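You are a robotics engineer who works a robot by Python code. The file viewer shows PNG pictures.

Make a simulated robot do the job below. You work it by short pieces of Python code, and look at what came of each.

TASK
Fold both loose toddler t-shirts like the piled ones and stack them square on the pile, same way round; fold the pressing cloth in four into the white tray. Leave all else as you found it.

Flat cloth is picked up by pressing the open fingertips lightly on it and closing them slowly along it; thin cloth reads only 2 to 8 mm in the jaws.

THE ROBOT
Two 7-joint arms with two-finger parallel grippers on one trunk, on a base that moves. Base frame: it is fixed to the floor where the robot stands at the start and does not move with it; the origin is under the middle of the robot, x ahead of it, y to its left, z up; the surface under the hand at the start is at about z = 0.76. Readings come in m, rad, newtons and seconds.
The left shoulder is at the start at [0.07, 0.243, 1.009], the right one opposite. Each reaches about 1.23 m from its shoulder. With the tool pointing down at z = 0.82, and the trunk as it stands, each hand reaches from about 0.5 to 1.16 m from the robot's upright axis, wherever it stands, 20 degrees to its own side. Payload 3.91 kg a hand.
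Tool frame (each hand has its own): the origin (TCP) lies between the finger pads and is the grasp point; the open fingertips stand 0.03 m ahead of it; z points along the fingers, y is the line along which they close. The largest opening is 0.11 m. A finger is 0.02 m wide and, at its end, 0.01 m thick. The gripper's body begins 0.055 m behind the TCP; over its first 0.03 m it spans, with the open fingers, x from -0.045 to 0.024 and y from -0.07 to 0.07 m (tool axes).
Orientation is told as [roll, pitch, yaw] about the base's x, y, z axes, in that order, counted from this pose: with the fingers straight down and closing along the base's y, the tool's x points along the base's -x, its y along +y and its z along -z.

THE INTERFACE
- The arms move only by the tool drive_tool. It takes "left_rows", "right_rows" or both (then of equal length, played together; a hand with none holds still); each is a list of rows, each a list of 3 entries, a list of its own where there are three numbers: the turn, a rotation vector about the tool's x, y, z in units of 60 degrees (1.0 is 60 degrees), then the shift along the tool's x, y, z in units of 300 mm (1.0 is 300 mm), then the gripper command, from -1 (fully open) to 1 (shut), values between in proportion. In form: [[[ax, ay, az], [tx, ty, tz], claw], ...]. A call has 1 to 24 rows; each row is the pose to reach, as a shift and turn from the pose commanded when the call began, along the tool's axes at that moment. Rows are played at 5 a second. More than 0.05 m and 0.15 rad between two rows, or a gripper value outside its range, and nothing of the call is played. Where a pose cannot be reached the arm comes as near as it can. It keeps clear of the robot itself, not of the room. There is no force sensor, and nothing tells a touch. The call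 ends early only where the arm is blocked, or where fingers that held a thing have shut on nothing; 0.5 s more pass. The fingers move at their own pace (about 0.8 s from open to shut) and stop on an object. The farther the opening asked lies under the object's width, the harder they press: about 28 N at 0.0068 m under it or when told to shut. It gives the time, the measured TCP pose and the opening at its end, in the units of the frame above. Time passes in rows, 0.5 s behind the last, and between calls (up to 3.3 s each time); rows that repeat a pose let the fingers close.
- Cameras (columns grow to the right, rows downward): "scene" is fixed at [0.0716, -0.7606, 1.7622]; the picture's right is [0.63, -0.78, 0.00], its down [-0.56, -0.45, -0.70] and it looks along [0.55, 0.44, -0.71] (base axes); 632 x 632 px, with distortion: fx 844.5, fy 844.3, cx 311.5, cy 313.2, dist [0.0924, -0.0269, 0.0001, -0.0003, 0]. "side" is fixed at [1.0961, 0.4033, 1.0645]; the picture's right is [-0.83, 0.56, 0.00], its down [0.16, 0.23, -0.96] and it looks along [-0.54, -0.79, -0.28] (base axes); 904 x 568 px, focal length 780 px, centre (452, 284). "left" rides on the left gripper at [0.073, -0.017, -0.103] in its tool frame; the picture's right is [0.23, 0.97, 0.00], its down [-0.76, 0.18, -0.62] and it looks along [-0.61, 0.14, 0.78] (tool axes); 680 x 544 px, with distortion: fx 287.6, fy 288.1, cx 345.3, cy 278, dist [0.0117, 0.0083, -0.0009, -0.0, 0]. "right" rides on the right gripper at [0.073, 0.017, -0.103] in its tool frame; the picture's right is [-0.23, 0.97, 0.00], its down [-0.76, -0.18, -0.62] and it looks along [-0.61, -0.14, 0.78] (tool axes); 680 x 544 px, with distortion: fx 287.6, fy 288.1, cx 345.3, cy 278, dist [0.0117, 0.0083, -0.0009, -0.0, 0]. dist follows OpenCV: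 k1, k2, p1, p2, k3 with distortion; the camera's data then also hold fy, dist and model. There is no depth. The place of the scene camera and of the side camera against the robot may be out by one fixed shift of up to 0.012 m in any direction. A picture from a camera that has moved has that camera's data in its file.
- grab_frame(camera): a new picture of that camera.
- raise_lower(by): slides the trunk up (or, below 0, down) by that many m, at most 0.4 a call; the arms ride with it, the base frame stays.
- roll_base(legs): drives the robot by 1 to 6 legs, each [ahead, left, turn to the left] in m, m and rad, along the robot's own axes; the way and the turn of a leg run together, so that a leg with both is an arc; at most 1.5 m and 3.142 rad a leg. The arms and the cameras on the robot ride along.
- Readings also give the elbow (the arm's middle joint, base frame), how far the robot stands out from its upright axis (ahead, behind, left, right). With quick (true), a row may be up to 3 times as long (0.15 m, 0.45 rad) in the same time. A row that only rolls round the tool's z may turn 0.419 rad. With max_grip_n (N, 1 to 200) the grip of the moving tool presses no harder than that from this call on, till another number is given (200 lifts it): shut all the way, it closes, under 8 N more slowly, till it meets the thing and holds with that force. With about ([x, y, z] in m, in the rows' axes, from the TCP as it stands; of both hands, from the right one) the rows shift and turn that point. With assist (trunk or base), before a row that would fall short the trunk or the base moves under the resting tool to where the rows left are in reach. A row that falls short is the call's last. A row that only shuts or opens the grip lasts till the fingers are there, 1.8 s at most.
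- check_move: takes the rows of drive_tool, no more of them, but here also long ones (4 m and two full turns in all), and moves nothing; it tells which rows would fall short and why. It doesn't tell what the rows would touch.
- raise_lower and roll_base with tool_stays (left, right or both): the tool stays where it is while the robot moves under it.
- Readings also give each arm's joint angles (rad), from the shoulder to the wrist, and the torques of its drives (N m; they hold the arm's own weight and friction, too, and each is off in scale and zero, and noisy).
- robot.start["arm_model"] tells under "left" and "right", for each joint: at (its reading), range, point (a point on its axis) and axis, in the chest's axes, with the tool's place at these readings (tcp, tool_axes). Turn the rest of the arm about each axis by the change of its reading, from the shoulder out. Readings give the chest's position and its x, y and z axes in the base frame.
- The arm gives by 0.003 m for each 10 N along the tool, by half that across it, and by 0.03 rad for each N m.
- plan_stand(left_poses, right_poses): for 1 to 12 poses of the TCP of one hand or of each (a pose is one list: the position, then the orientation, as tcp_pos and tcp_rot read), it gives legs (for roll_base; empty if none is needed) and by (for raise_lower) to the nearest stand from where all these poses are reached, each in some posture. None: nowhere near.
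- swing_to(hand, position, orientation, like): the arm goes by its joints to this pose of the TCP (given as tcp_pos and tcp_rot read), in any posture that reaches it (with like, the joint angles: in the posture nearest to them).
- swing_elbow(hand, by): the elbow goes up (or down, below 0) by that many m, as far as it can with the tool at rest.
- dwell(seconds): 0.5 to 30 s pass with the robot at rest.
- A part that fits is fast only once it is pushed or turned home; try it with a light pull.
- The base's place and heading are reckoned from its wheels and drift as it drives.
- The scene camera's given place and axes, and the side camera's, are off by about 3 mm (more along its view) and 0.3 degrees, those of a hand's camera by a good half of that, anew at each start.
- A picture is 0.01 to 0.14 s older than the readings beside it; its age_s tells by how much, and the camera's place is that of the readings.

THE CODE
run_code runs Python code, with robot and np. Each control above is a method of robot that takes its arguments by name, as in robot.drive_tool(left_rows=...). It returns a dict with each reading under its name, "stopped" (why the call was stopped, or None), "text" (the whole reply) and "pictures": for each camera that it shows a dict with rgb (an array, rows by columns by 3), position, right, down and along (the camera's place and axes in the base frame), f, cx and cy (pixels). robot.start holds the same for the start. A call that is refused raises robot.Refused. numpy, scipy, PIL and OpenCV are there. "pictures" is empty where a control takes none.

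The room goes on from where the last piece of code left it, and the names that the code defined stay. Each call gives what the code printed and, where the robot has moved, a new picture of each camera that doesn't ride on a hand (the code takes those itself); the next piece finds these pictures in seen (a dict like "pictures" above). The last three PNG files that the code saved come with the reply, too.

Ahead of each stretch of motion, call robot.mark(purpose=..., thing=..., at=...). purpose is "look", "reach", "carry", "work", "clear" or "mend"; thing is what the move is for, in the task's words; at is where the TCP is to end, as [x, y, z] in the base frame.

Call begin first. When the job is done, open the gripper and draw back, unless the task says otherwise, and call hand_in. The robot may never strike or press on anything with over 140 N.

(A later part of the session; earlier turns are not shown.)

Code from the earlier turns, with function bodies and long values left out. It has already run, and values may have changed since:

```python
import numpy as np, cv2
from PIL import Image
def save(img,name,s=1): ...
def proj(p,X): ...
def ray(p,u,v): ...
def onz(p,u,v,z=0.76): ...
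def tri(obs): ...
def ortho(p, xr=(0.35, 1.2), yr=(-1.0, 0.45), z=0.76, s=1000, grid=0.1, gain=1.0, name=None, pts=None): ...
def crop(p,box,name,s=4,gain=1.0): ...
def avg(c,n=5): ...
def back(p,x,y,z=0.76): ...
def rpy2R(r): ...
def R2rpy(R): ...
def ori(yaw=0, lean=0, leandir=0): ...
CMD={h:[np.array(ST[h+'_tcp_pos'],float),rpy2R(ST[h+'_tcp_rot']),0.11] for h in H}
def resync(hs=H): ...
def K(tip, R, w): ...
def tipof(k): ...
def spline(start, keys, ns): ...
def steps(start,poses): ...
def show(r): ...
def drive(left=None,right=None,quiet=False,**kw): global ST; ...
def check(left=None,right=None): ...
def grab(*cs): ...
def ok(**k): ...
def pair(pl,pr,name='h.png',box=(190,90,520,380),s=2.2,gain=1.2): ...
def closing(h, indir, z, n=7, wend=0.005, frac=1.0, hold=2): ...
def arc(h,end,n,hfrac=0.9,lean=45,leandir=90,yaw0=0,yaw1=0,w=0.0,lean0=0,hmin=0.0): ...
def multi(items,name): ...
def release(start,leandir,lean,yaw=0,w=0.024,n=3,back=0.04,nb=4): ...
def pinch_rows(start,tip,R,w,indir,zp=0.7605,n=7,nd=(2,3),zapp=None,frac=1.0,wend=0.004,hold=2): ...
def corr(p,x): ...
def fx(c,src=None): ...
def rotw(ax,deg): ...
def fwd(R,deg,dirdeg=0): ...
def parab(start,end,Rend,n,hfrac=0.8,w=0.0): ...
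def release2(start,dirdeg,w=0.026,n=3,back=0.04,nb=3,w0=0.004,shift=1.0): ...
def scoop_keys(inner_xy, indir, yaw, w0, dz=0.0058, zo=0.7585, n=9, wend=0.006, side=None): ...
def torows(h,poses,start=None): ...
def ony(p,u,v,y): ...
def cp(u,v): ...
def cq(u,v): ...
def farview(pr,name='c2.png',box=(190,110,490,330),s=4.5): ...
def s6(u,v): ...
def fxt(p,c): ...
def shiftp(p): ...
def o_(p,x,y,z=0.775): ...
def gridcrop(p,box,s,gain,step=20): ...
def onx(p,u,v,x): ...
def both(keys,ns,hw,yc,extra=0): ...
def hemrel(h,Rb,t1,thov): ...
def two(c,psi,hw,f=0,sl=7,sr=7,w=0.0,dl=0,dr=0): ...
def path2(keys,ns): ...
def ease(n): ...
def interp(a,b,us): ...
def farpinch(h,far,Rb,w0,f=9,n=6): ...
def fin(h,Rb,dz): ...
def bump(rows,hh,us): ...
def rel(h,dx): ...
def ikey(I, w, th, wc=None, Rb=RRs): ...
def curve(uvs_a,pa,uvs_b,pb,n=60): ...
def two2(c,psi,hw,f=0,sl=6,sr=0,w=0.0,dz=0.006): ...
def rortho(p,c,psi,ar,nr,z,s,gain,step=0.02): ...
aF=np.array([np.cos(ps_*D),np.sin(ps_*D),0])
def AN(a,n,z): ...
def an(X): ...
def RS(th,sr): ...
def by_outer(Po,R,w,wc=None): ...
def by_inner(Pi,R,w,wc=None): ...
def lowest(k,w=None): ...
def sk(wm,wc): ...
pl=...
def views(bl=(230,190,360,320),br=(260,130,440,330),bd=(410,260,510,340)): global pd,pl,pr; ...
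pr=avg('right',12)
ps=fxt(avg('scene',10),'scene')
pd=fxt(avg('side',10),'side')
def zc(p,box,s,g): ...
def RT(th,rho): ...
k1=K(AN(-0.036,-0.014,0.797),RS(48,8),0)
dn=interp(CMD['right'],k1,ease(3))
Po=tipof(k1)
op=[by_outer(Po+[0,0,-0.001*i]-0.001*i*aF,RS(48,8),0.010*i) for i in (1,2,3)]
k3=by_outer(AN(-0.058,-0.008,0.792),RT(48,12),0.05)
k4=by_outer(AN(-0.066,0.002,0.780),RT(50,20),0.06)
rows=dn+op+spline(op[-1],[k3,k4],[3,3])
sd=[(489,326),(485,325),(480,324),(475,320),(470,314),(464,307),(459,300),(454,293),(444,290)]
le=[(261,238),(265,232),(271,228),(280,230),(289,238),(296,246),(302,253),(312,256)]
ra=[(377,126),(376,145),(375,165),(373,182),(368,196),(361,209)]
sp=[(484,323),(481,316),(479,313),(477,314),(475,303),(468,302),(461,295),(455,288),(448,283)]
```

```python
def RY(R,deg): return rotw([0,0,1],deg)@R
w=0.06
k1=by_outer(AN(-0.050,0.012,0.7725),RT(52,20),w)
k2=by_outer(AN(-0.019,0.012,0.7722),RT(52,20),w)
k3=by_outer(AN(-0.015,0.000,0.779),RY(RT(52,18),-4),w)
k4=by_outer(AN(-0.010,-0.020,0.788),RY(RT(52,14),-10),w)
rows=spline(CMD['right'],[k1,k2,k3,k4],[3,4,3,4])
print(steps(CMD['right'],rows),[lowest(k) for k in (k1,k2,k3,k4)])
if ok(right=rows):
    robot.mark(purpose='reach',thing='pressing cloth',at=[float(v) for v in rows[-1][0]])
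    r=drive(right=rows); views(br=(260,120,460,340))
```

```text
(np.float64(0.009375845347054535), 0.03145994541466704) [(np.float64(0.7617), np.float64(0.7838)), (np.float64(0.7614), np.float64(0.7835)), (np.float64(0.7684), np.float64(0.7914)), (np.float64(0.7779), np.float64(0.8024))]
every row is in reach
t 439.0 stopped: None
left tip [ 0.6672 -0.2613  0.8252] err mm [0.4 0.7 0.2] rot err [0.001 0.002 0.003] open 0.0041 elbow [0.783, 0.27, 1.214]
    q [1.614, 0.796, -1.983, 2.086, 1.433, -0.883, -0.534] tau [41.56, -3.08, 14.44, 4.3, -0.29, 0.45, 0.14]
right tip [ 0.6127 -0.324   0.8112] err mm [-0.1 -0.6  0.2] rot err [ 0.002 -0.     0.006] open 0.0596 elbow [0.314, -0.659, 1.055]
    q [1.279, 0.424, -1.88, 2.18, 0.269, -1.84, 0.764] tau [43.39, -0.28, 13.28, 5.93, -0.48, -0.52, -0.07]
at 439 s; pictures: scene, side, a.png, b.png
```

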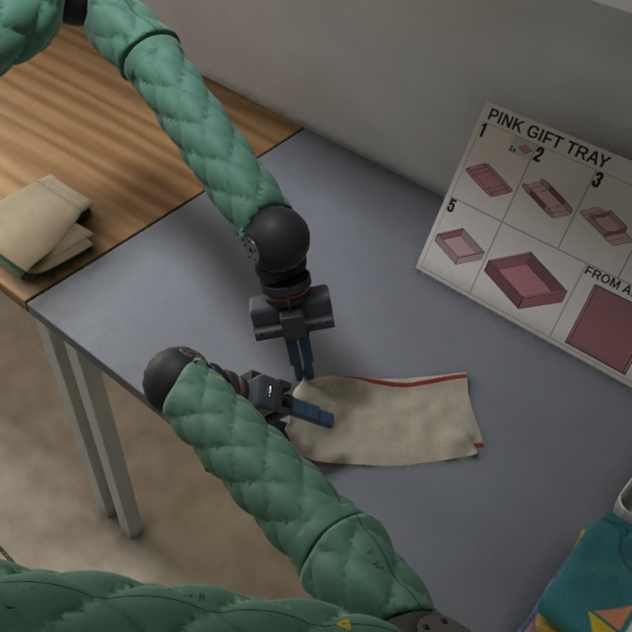

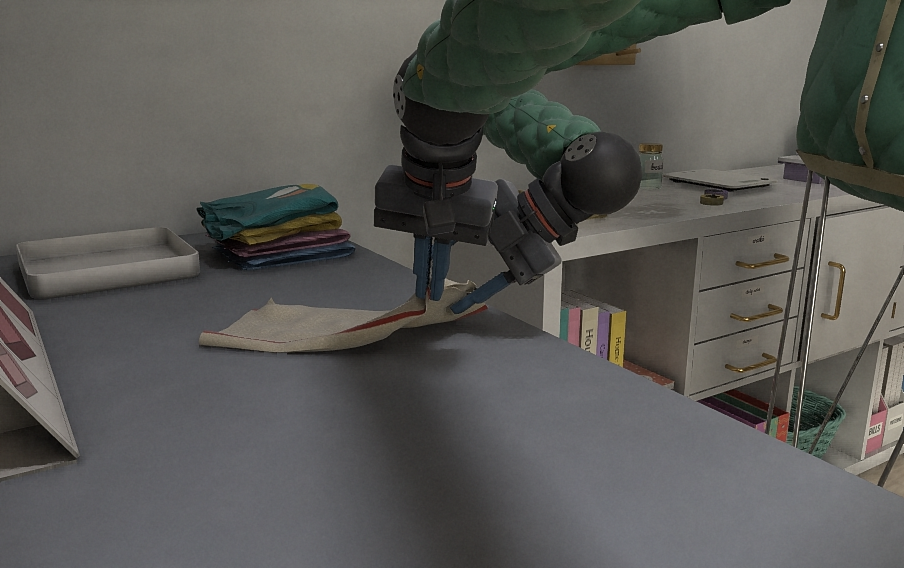

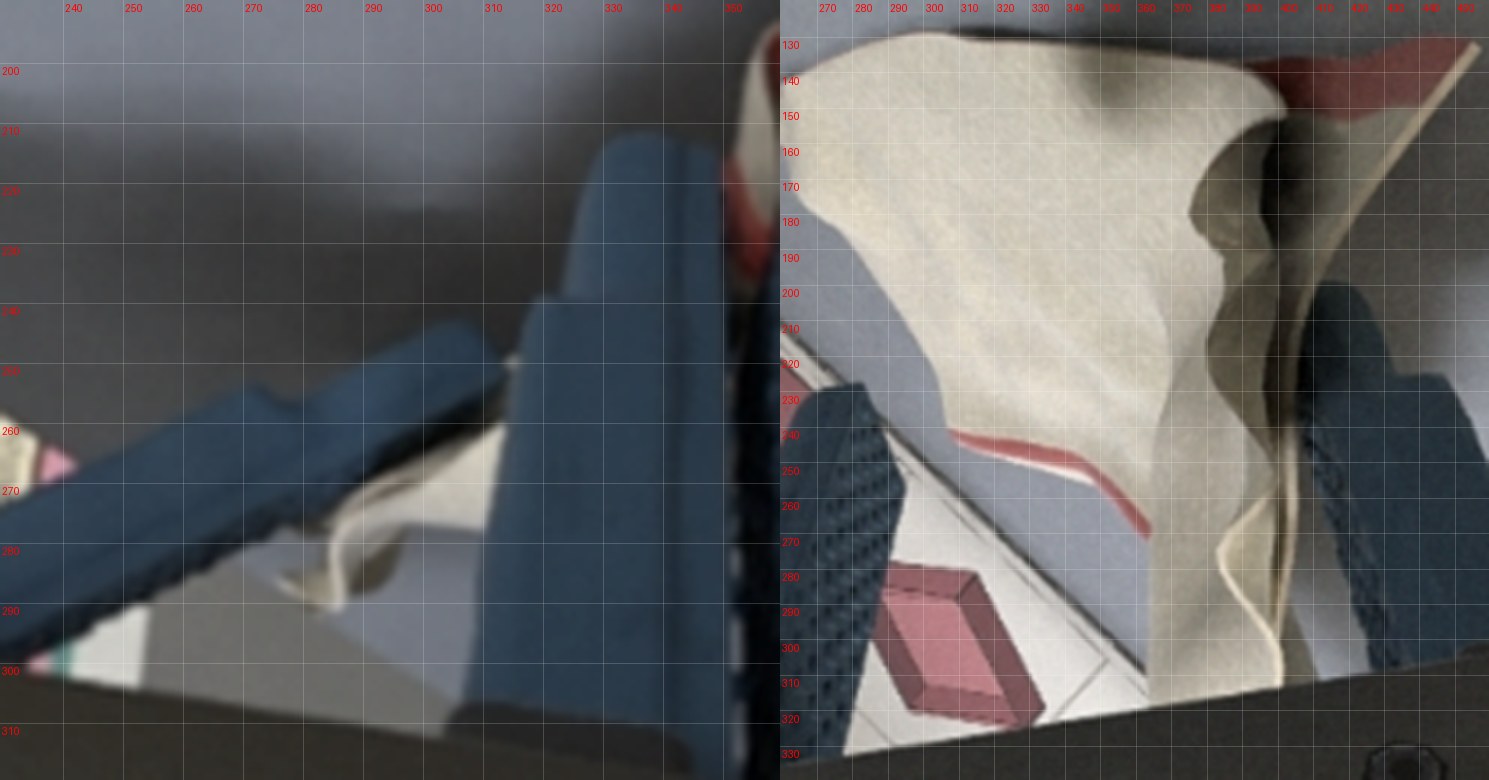

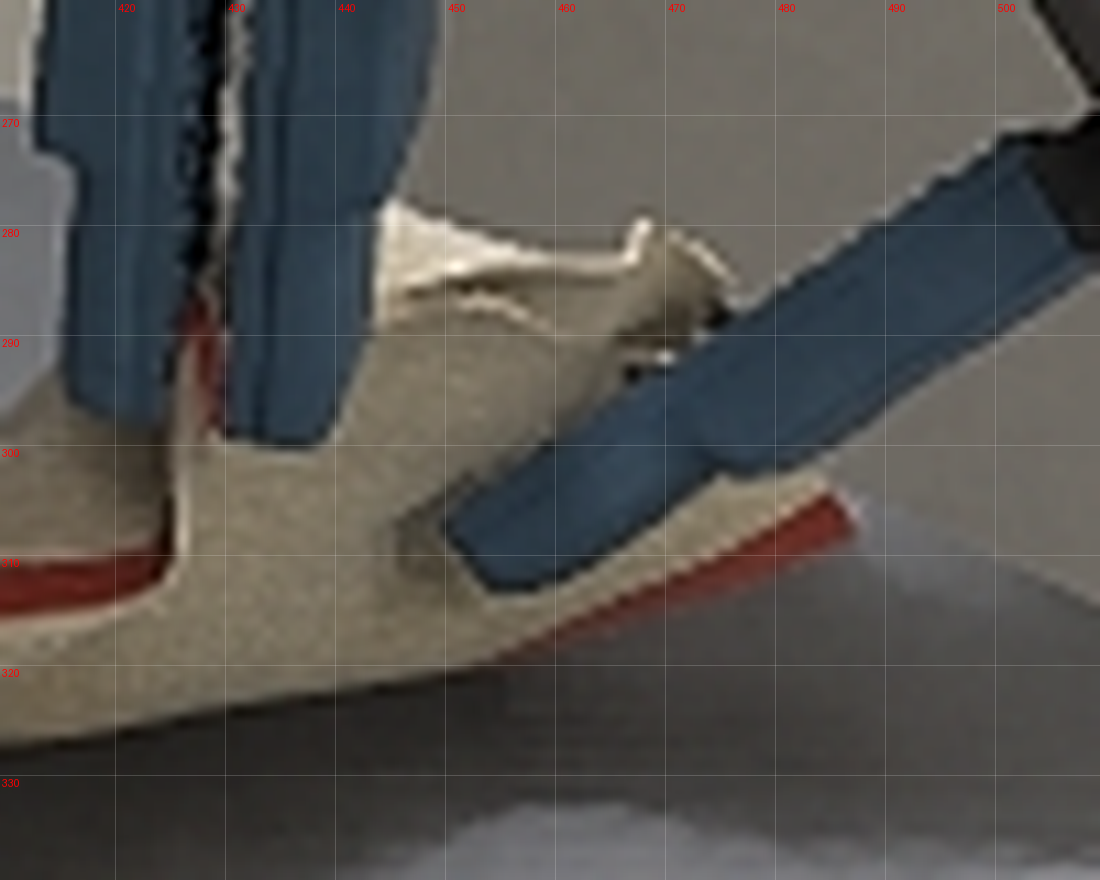

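```python
kR=CMD['right']; yv=kR[1][:,1]*np.sign(kR[1][:,1]@aF); Po=tipof(kR)-yv*0.03
def padc(X): # x along the pad width (+ = camera side), depth from the tip, height over the pad
    d=np.asarray(X)-Po; return np.array([d@kR[1][:,0],-d@kR[1][:,2],d@yv]).round(4)
X,e=tri([(pr,456,133),(pd,487,308)]); print('red corner',an(X),padc(X),e)
sp=[(476,286),(473,282),(470,280.5),(468,280),(467,283),(460,283),(452,283),(445,284)]
pp=[(398,190),(386,202),(380,217),(386,235),(397,255),(384,275),(390,287),(400,300),(401,312)]
print('plain'); 
for X in curve(pp,pr,sp,pd): print(an(X),padc(X))
lp=[(268,280),(276,286),(282,288),(286,291),(285,282),(286,275),(292,270),(302,265),(312,260)]
for X in curve(pp,pr,lp,pl): print(an(X),padc(X))
print('red')
for X in curve([(440,155),(422,180),(410,200),(404,222),(403,245),(403,270),(400,295)],pr,[(487,308),(484,302),(476,294),(470,292),(462,291),(456,287),(450,286),(444,288)],pd): print(an(X),padc(X))
multi([gridcrop(pr,(350,120,470,320),4.5,2.0,10),gridcrop(pl,(255,240,325,300),12,2.0,10)],'a.png')
```

```text
red corner [-0.0446 -0.0529  0.7772] [ 0.0398  0.0216 -0.0184] [0.0017962413456781964, 0.001796241345678119]
plain
[398. 190.] [ 0.5713 -0.3081  0.8031] 0.0038 [476. 286.]
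[386. 202.] [ 0.5738 -0.3075  0.806 ] 0.0011 [476. 286.]
[380. 217.] [ 0.5775 -0.3055  0.8097] 0.0001 [475. 285.]
[386. 235.] [ 0.5818 -0.2995  0.8119] 0.0001 [475. 285.]
[397. 255.] [ 0.5867 -0.2912  0.8134] 0.0001 [476. 286.]
[384. 275.] [ 0.5949 -0.2902  0.8208] 0.0 [470. 281.]
[390. 287.] [ 0.5979 -0.2849  0.8222] 0.0001 [471. 281.]
[400. 300.] [ 0.6001 -0.2779  0.8229] 0.0 [473. 282.]
[401. 312.] [ 0.6048 -0.2739  0.8255] 0.0 [472. 281.]
[-0.033  -0.0472  0.8031] [0.0262 0.0277 0.0064]
[-0.0316 -0.0451  0.806 ] [0.0232 0.0283 0.0088]
[-0.0305 -0.041   0.8097] [0.0183 0.0296 0.011 ]
[-0.0316 -0.0337  0.8119] [0.011  0.0317 0.0099]
[-0.034  -0.0245  0.8134] [0.0022 0.0344 0.0069]
[-0.0289 -0.0179  0.8208] [-0.0068  0.0348  0.0136]
[-0.0305 -0.012   0.8222] [-0.0124  0.0368  0.012 ]
[-0.034  -0.0055  0.8229] [-0.0183  0.0399  0.0087]
[-3.350e-02  6.000e-04  8.255e-01] [-0.0248  0.041   0.0091]
[398. 190.] [ 0.5696 -0.3059  0.8003] 0.0001 [273. 284.]
[386. 202.] [ 0.5747 -0.3073  0.8045] 0.0 [279. 287.]
[380. 217.] [ 0.5801 -0.3061  0.8083] 0.0 [282. 288.]
[386. 235.] [ 0.583  -0.2997  0.8113] 0.0 [279. 287.]
[397. 255.] [ 0.6003 -0.2927  0.8076] 0.0 [290. 272.]
[384. 275.] [ 0.5983 -0.2905  0.8196] 0.0001 [285. 285.]
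[390. 287.] [ 0.5964 -0.2848  0.8226] 0.0 [277. 286.]
[400. 300.] [ 0.5979 -0.2778  0.8235] 0.0001 [272. 283.]
[401. 312.] [ 0.6013 -0.2739  0.8263] 0.0001 [271. 282.]
[-0.0357 -0.0469  0.8003] [0.027  0.0283 0.0026]
[-0.0311 -0.0443  0.8045] [0.0228 0.027  0.0077]
[-0.0282 -0.0396  0.8083] [0.0169 0.0269 0.0109]
[-0.0306 -0.033   0.8113] [0.0103 0.0306 0.0098]
[-0.0234 -0.0159  0.8076] [-0.0064  0.0224  0.0061]
[-0.0263 -0.0156  0.8196] [-0.0091  0.0319  0.0135]
[-0.0317 -0.013   0.8226] [-0.0114  0.038   0.012 ]
[-0.0356 -0.007   0.8235] [-0.0167  0.0416  0.0086]
[-0.0359 -0.0019  0.8263] [-0.0222  0.0434  0.0091]
red
[440. 155.] [ 0.5635 -0.3025  0.7824] 0.0002 [486. 306.]
[422. 180.] [ 0.5695 -0.302   0.7906] 0.0002 [482. 300.]
[410. 200.] [ 0.5759 -0.3014  0.7967] 0.0001 [478. 296.]
[404. 222.] [ 0.5829 -0.2981  0.8017] 0.0001 [475. 294.]
[403. 245.] [ 0.5917 -0.2929  0.8058] 0.0001 [471. 292.]
[403. 270.] [ 0.6028 -0.2861  0.8103] 0.0001 [467. 292.]
[400. 295.] [ 0.6163 -0.2795  0.8163] 0.0001 [460. 290.]
[-0.0424 -0.0488  0.7824] [ 0.0343  0.0229 -0.0144]
[-0.0385 -0.0442  0.7906] [ 0.0273  0.0246 -0.0072]
[-0.0345 -0.0393  0.7967] [ 0.0204  0.025  -0.0017]
[-0.0318 -0.032   0.8017] [0.0118 0.0258 0.0015]
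[-0.0292 -0.022   0.8058] [0.0009 0.0261 0.0032]
[-0.0262 -0.0094  0.8103] [-0.0128  0.0262  0.0047]
[-0.0214  0.0048  0.8163] [-0.0286  0.0258  0.0078]
at 439 s; pictures: a.png
```

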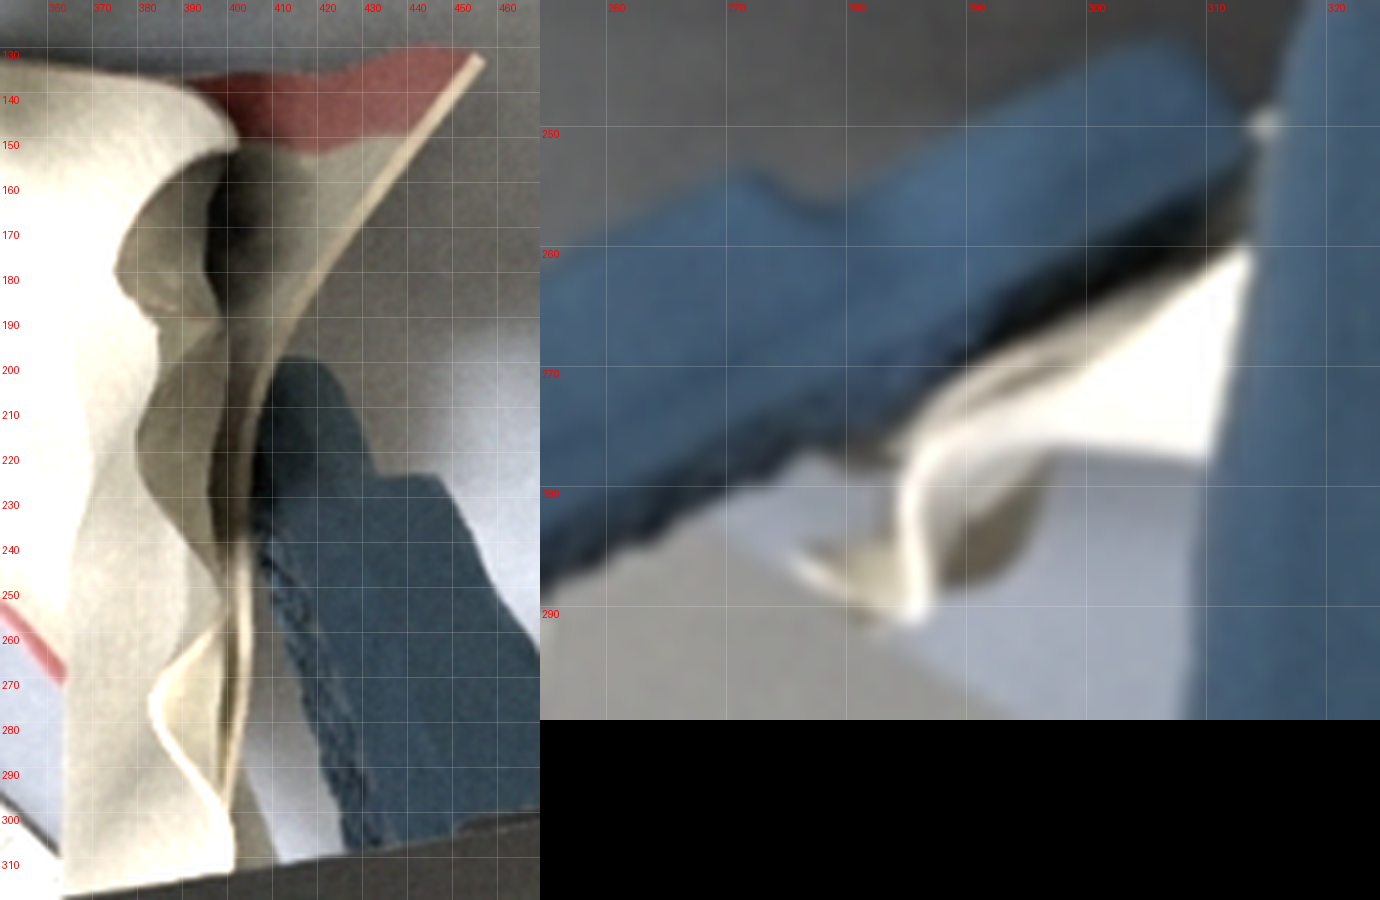

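```python
R_=kR[1]
P1=Po+0.0135*R_[:,0]-0.003*R_[:,2]; P1[2]=0.7895
k1=by_outer(P1,R_,0.034)
rows=interp(CMD['right'],k1,ease(4))
print(an(P1),steps(CMD['right'],rows),lowest(k1))
if ok(right=rows):
    robot.mark(purpose='reach',thing='pressing cloth',at=[float(v) for v in rows[-1][0]])
    r=drive(right=rows); views(br=(260,120,460,340))
```

```text
[-0.0147 -0.0329  0.7895] (np.float64(0.005396437724729748), 8.910651476848014e-18) (np.float64(0.7794), np.float64(0.7939))
every row is in reach
t 440.1 stopped: None
left tip [ 0.6673 -0.2612  0.8251] err mm [0.5 0.8 0.1] rot err [0.001 0.002 0.003] open 0.0041 elbow [0.783, 0.27, 1.214]
    q [1.613, 0.796, -1.983, 2.086, 1.433, -0.881, -0.536] tau [41.9, -1.66, 14.84, 3.73, -0.33, 0.44, 0.1]
right tip [ 0.5981 -0.3215  0.8027] err mm [ 0.5 -0.2  0.3] rot err [ 0.001  0.001 -0.003] open 0.0344 elbow [0.31, -0.659, 1.046]
    q [1.26, 0.428, -1.89, 2.196, 0.253, -1.862, 0.778] tau [43.25, 0.05, 13.74, 7.0, -0.35, -0.44, -0.1]
at 440 s; pictures: scene, side, a.png, b.png
```

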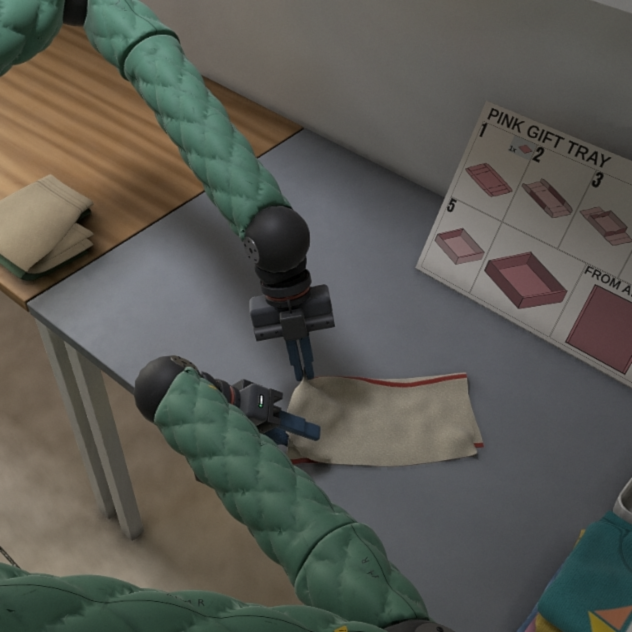

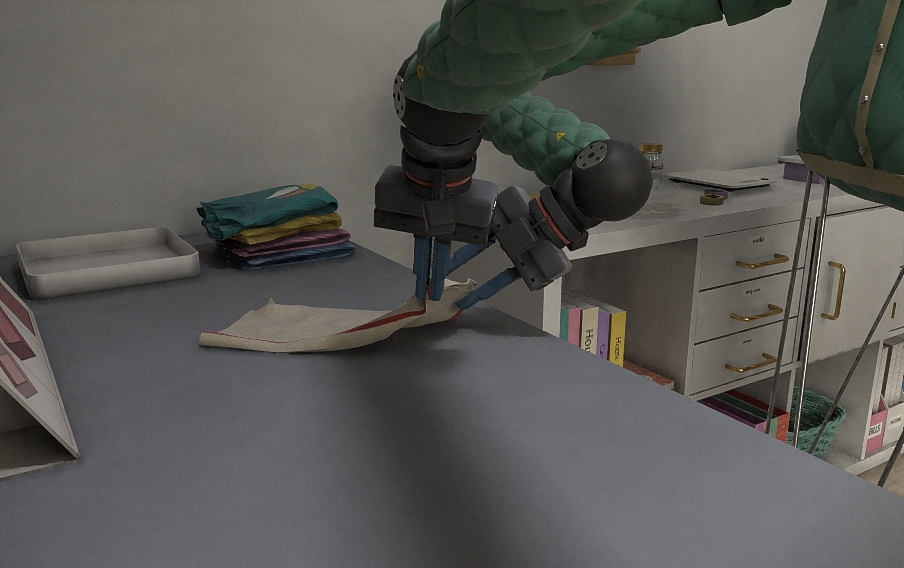

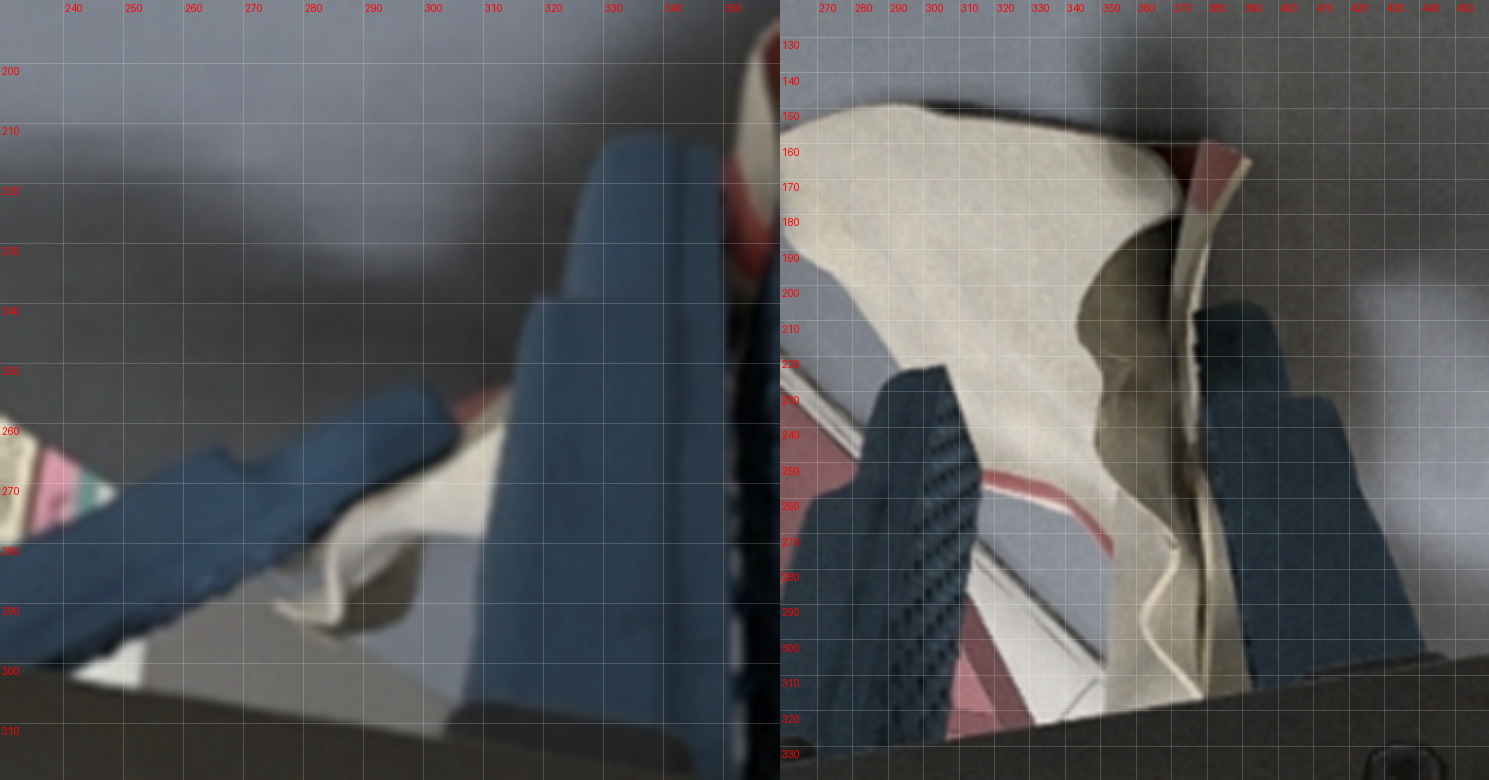

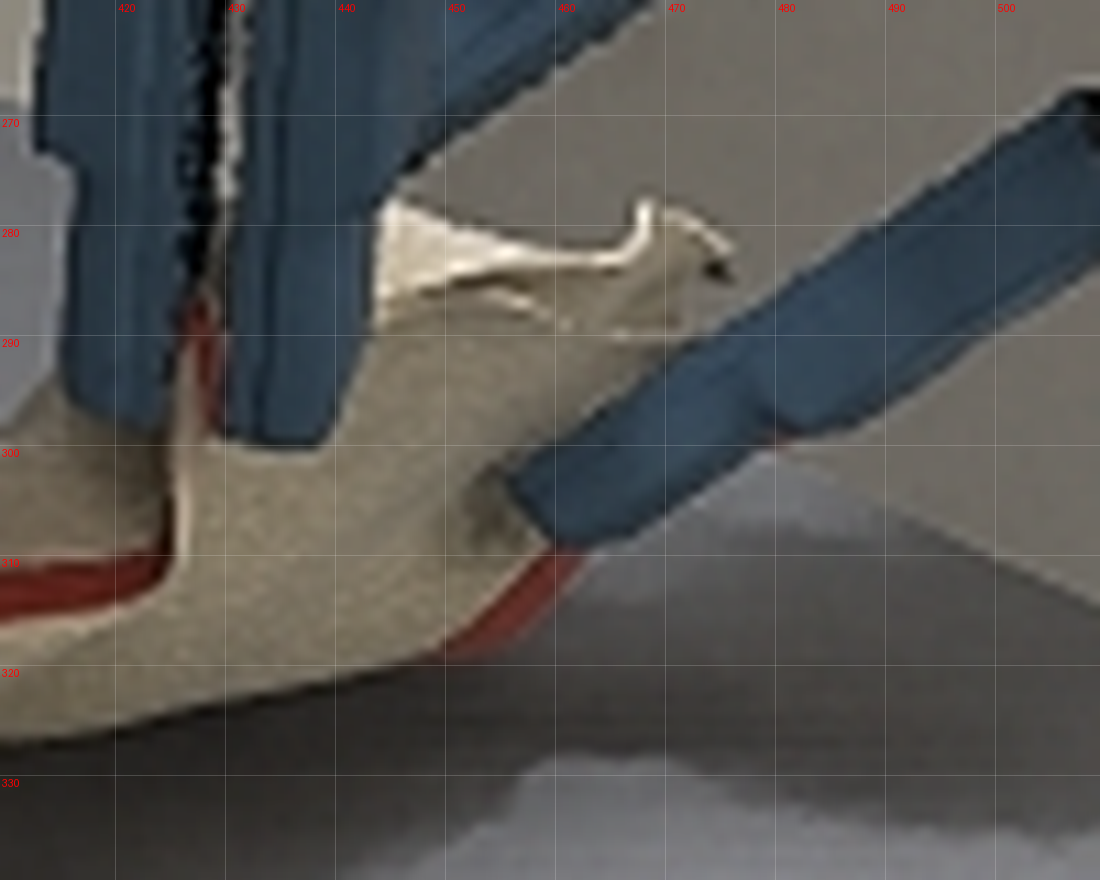

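```python
kR=CMD['right']; print(kR[2],an(tipof(kR)))
yv=kR[1][:,1]*np.sign(kR[1][:,1]@aF); Po=tipof(kR)-yv*kR[2]/2
pl,pr=avg('left'),avg('right'); pd=fxt(avg('side'),'side')
X,e=tri([(pr,392,165),(pd,481,300)]); print('red corner',an(X),padc(X),e)
sp=[(476,285),(476,282),(473,280),(470,278.5),(468,278),(467,283),(460,283),(452,283),(445,284)]
pp=[(358,222),(350,228),(349,248),(360,261),(371,274),(362,293),(378,316)]
lp=[(269,286),(275,290),(281,292),(286,293),(285,283),(287,276),(293,271),(302,266),(312,260)]
print('plain')
for X in curve(pp,pr,sp,pd): print(an(X),padc(X))
for X in curve(pp,pr,lp,pl): print(an(X),padc(X))
print('red')
for X in curve([(381,185),(376,210),(377,240),(380,265),(381,290)],pr,[(481,300),(477,294),(472,290),(465,290),(458,287),(450,286),(444,288)],pd): print(an(X),padc(X))
gridcrop(pr,(300,140,430,330),5,2.0,10).save('a.png')
```

```text
0.034 [-0.0049 -0.0379  0.8025]
red corner [-0.0361 -0.0598  0.7839] [ 0.0306  0.0142 -0.0086] [0.00205066719800678, 0.0020506671980068075]
plain
[358. 222.] [ 0.5718 -0.3106  0.8062] 0.0009 [476. 285.]
[350. 228.] [ 0.5721 -0.3109  0.8096] 0.0 [476. 283.]
[349. 248.] [ 0.5783 -0.3065  0.8145] 0.0001 [474. 281.]
[360. 261.] [ 0.5807 -0.2995  0.815 ] 0.0 [476. 282.]
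[371. 274.] [ 0.5854 -0.2926  0.8146] 0.0 [476. 284.]
[362. 293.] [ 0.5932 -0.2905  0.8222] 0.0 [472. 279.]
[378. 316.] [ 0.5983 -0.2779  0.824 ] 0.0 [474. 281.]
[-0.0309 -0.0487  0.8062] [0.0137 0.0231 0.0081]
[-0.0304 -0.0486  0.8096] [0.0128 0.0248 0.011 ]
[-0.0291 -0.0412  0.8145] [0.0043 0.0266 0.0133]
[-0.0324 -0.0345  0.815 ] [-0.0017  0.0294  0.0098]
[-0.034  -0.0263  0.8146] [-0.0092  0.0304  0.0062]
[-0.0299 -0.0193  0.8222] [-0.0184  0.0316  0.0122]
[-0.0352 -0.0067  0.824 ] [-0.0299  0.0369  0.0069]
[358. 222.] [ 0.5776 -0.3121  0.8029] 0.0 [285. 286.]
[350. 228.] [ 0.5762 -0.3122  0.8081] 0.0001 [284. 293.]
[349. 248.] [ 0.5828 -0.3076  0.813 ] 0.0002 [286. 293.]
[360. 261.] [ 0.5822 -0.2997  0.8144] 0.0001 [278. 291.]
[371. 274.] [ 0.5954 -0.294   0.8116] 0.0 [286. 279.]
[362. 293.] [ 0.5923 -0.2903  0.8223] 0.0001 [279. 291.]
[378. 316.] [ 0.5954 -0.2779  0.8248] 0.0001 [269. 286.]
[-0.0257 -0.0456  0.8029] [0.0107 0.0169 0.0076]
[-0.0266 -0.0467  0.8081] [0.0106 0.0208 0.0114]
[-0.0252 -0.0388  0.813 ] [0.0017 0.0225 0.0136]
[-0.0312 -0.0336  0.8144] [-0.0026  0.0281  0.0098]
[-0.0259 -0.0202  0.8116] [-0.0156  0.0221  0.0067]
[-0.0307 -0.0198  0.8223] [-0.0178  0.0323  0.0121]
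[-0.0373 -0.0089  0.8248] [-0.0277  0.039   0.0069]
red
[381. 185.] [ 0.5649 -0.3126  0.7891] 0.0001 [480. 298.]
[376. 210.] [ 0.5715 -0.3083  0.7957] 0.0001 [478. 295.]
[377. 240.] [ 0.5807 -0.3007  0.8021] 0.0001 [475. 293.]
[380. 265.] [ 0.5892 -0.293   0.8073] 0.0001 [473. 291.]
[381. 290.] [ 0.6023 -0.2856  0.8123] 0.0 [467. 290.]
[-0.0343 -0.055   0.7891] [ 0.0245  0.0157 -0.0051]
[-0.0326 -0.0472  0.7957] [ 0.0152  0.0182 -0.0013]
[-0.0316 -0.0353  0.8021] [0.0021 0.0211 0.0007]
[-0.031  -0.0239  0.8073] [-0.0101  0.0236  0.0016]
[-0.0269 -0.0094  0.8123] [-0.026   0.0232  0.0035]
at 440 s; pictures: a.png
```

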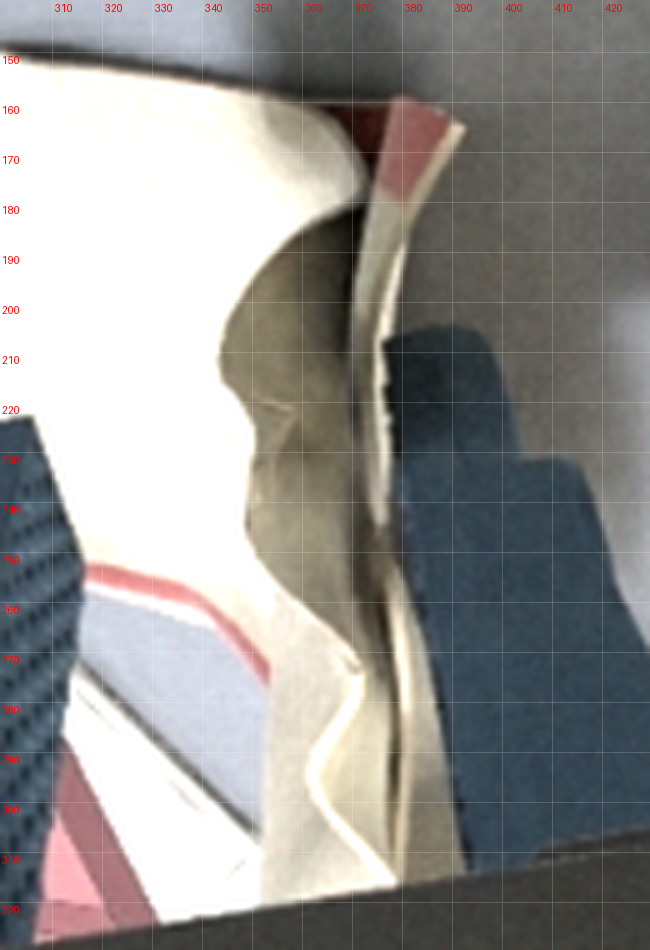

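```python
R_=kR[1]; ex=R_[:,0].copy(); ex[2]*=0.3; ex/=np.linalg.norm(ex)
seq=[(0.0,0.022,0.028),(0.0,0.013,0.020),(0.0,0.008,0.013),(0.001,0.008,0.008),(0.004,0.008,0.008),(0.0065,0.008,0.008),(0.0065,0.004,0.0),(0.0065,0.004,0.0),(0.0065,0.004,0.0)]
rows=[by_outer(Po+s*ex,R_,wm,wc) for s,wm,wc in seq]
print(steps(CMD['right'],rows),lowest(rows[-1]))
if ok(right=rows):
    robot.mark(purpose='reach',thing='pressing cloth',at=[float(v) for v in rows[-1][0]])
    r=drive(right=rows); views(br=(260,120,460,340))
```

```text
(np.float64(0.0059999999999999385), 0.0) (np.float64(0.7805), np.float64(0.782))
every row is in reach
t 442.0 stopped: None
left tip [ 0.6673 -0.2612  0.8251] err mm [0.5 0.8 0.1] rot err [0.001 0.002 0.003] open 0.0041 elbow [0.783, 0.27, 1.214]
    q [1.613, 0.796, -1.983, 2.086, 1.433, -0.881, -0.536] tau [42.16, -2.06, 15.25, 4.46, -0.39, 0.39, 0.15]
right tip [ 0.5899 -0.316   0.7912] err mm [ 0.6 -0.2  0.7] rot err [ 0.001  0.001 -0.003] open 0.0029 elbow [0.308, -0.655, 1.035]
    q [1.239, 0.422, -1.902, 2.196, 0.23, -1.873, 0.789] tau [42.76, 0.71, 13.19, 7.21, -0.24, -0.55, -0.1]
at 442 s; pictures: scene, side, a.png, b.png
```

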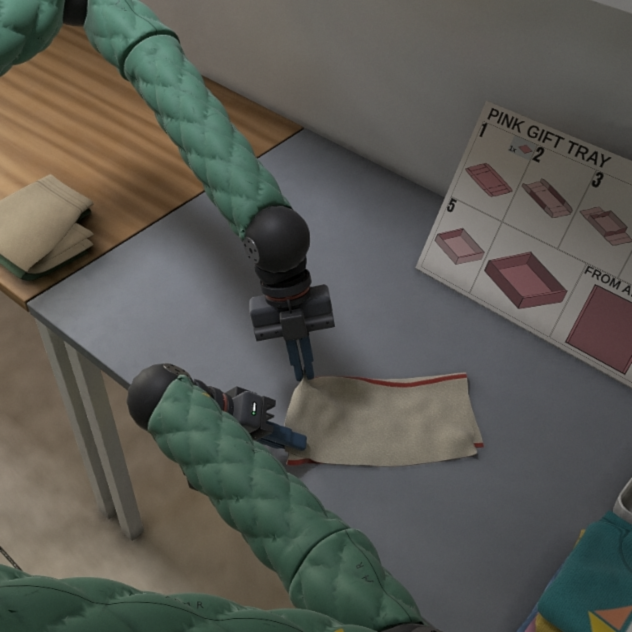

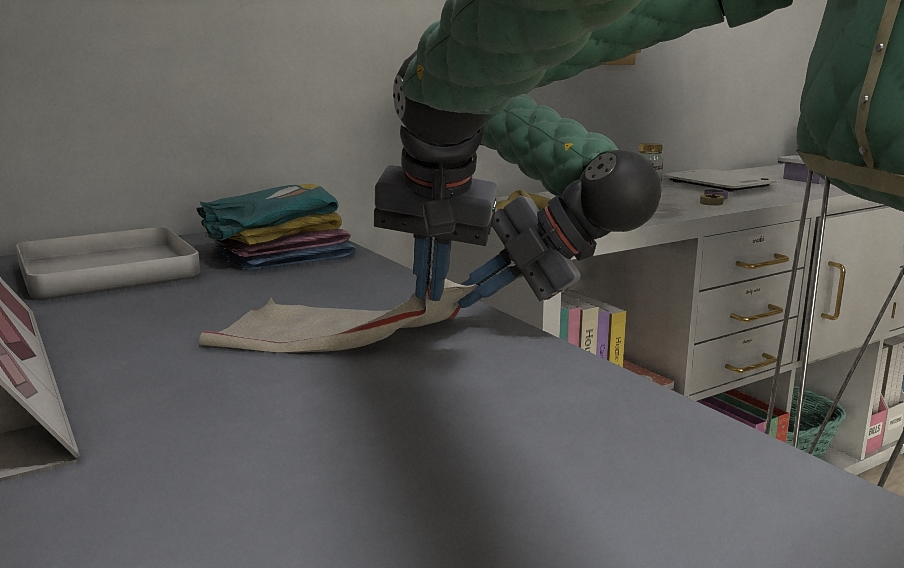

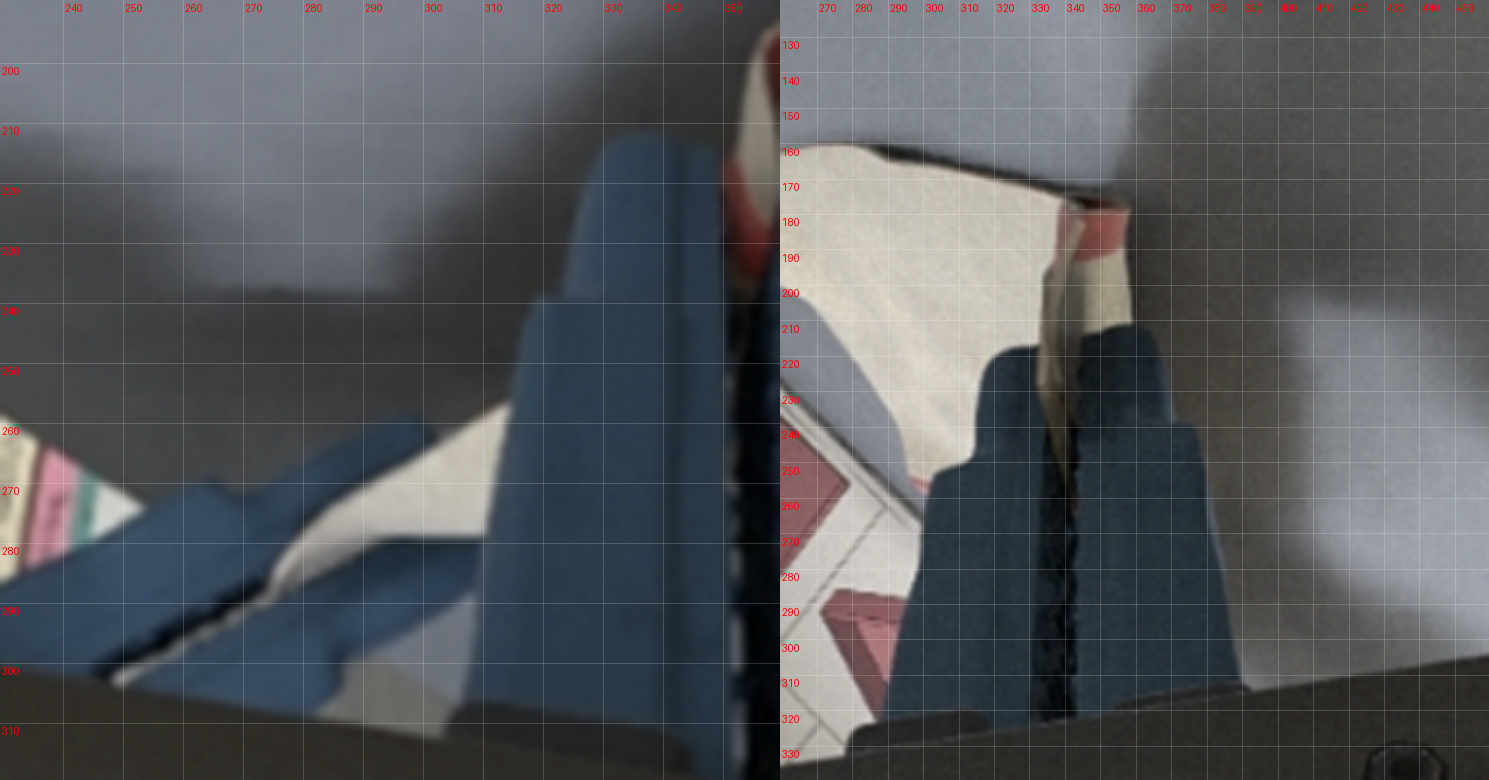

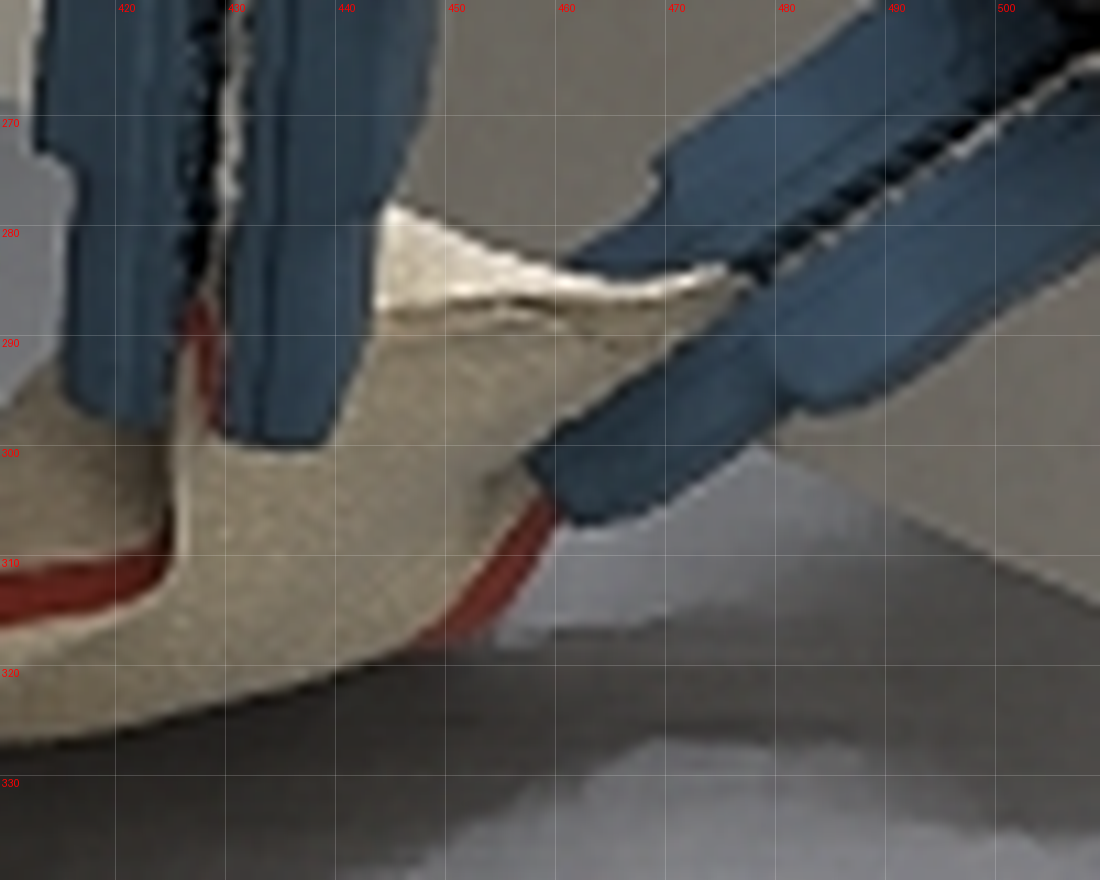

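```python
hw=0.0525
keys=[two2(AN(0.002,0.007,0.85),-45,hw,f=-24,sl=10,sr=4,dz=0.0),two2(AN(0.06,0.006,0.95),-45,hw,f=-10,dz=0.0),two2(AN(0.145,0.002,1.04),-45,hw,f=0,dz=0.0),two2(AN(0.18,-0.005,1.09),-45,hw,f=0,dz=0.0)]
ll,rr=path2(keys,[6,6,6,5])
def gd(a,b,bite=0.02): return np.linalg.norm((tipof(a)-bite*a[1][:,2])-(tipof(b)-bite*b[1][:,2]))
print(round(gd(CMD['left'],CMD['right']),4),[round(gd(a,b),4) for a,b in zip(ll,rr)])
print(steps(CMD['left'],ll),steps(CMD['right'],rr))
if ok(left=ll,right=rr):
    robot.mark(purpose='carry',thing='pressing cloth',at=[float(v) for v in rr[-1][0]])
    r=drive(left=ll,right=rr)
    pl,pr=avg('left'),avg('right'); pd=fxt(avg('side'),'side'); ps=fxt(avg('scene'),'scene')
    pair(pl,pr,'a.png',box=(220,100,480,330),s=3,gain=1.4)
```

```text
0.1117 [np.float64(0.1098), np.float64(0.1086), np.float64(0.1079), np.float64(0.1079), np.float64(0.1086), np.float64(0.1099), np.float64(0.111), np.float64(0.111), np.float64(0.1102), np.float64(0.109), np.float64(0.1079), np.float64(0.1071), np.float64(0.1071), np.float64(0.1071), np.float64(0.1071), np.float64(0.1071), np.float64(0.1071), np.float64(0.1071), np.float64(0.1071), np.float64(0.1071), np.float64(0.1071), np.float64(0.1071), np.float64(0.1071)]
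(np.float64(0.02423781739485876), 0.052001783258294854) (np.float64(0.023232672888740147), 0.09726833400389538)
every row is in reach
t 447.1 stopped: None
left tip [ 0.7877 -0.3935  1.0902] err mm [-1.2 -1.8  0.2] rot err [ 0.001 -0.001  0.   ] open 0.0041 elbow [0.772, 0.129, 1.355]
    q [1.885, 0.518, -1.812, 1.623, 1.901, -1.398, -0.761] tau [50.79, -1.83, 16.18, -1.57, -0.42, -0.13, 0.25]
right tip [ 0.714  -0.4677  1.0903] err mm [-0.7 -1.8  0.3] rot err [ 0.001 -0.004  0.002] open 0.0029 elbow [0.276, -0.712, 1.239]
    q [1.614, 0.559, -1.429, 1.705, 1.618, -1.721, -0.178] tau [54.3, 0.42, 17.7, 0.1, 0.33, -0.39, -0.11]
at 448 s; pictures: scene, side, a.png
```

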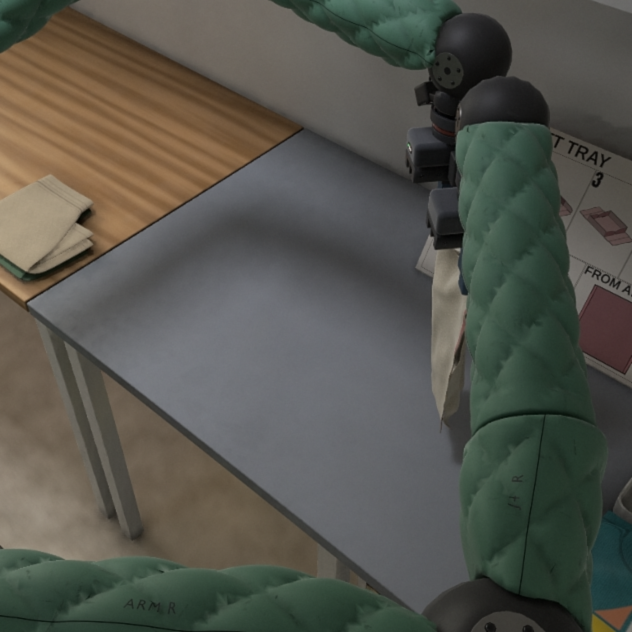

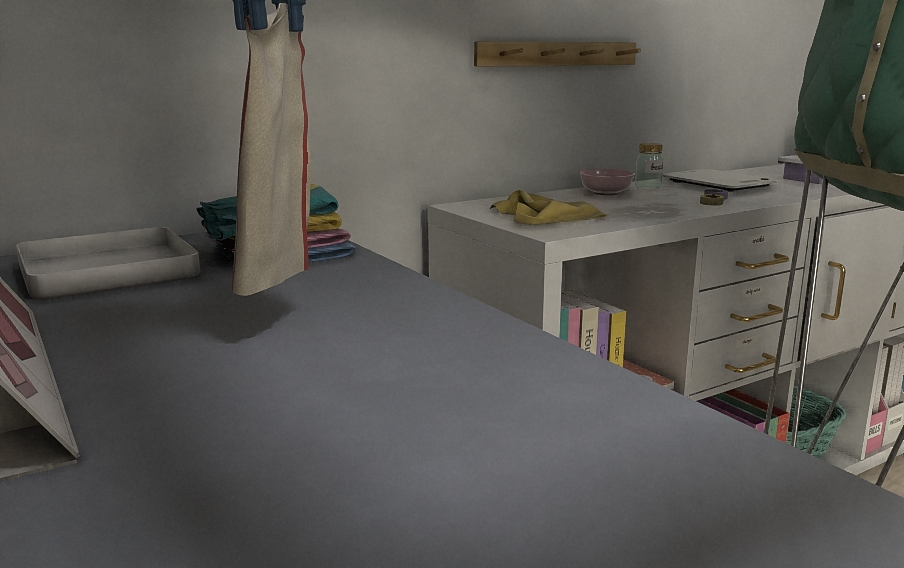

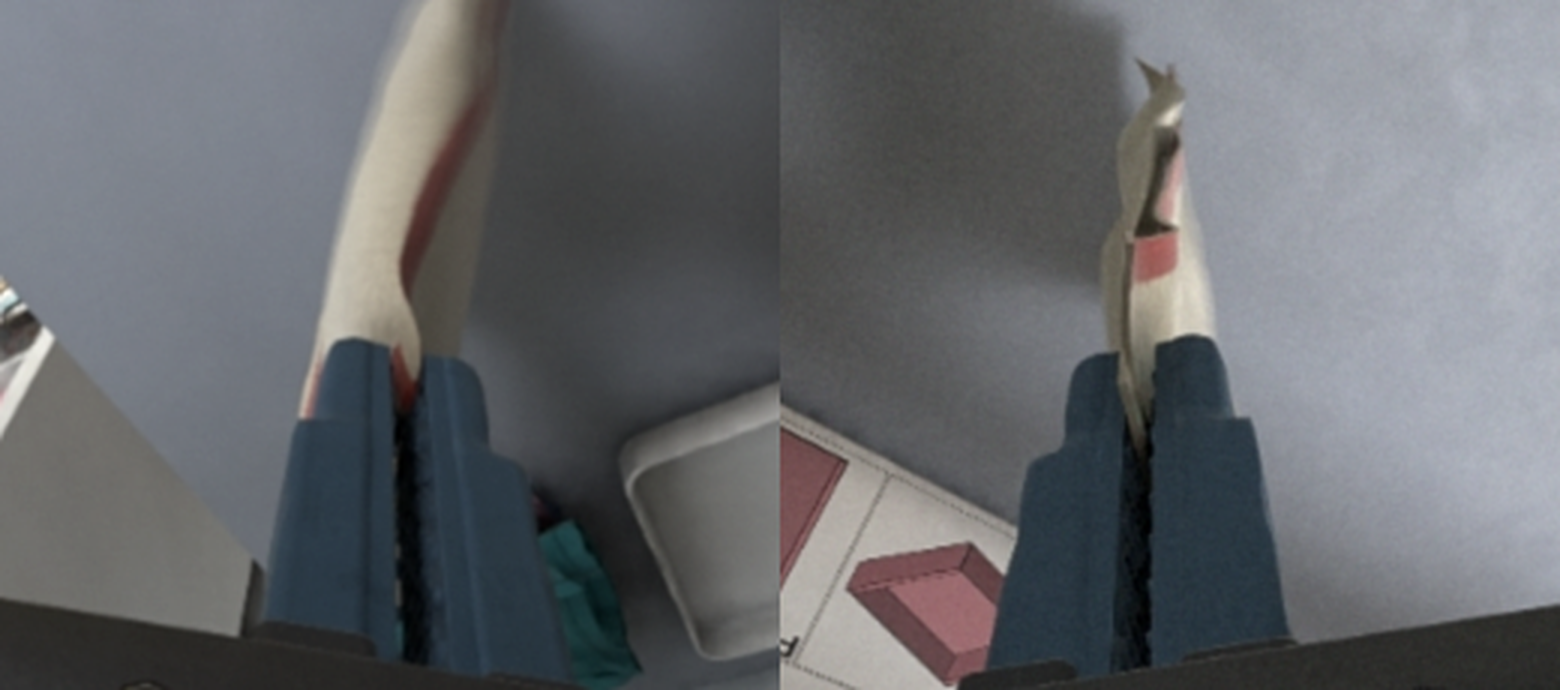

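```python
pl,pr=avg('left'),avg('right'); pd=fxt(avg('side'),'side'); ps=fxt(avg('scene'),'scene')
multi([gridcrop(pd,(210,0,340,310),3,1.4,20),gridcrop(ps,(410,330,490,450),7.5,1.4,10),gridcrop(pr,(310,100,390,200),8,1.5,10)],'a.png')
gridcrop(pl,(280,0,440,200),4,1.4,20).save('b.png')
```

```text
at 448 s; pictures: a.png, b.png
```

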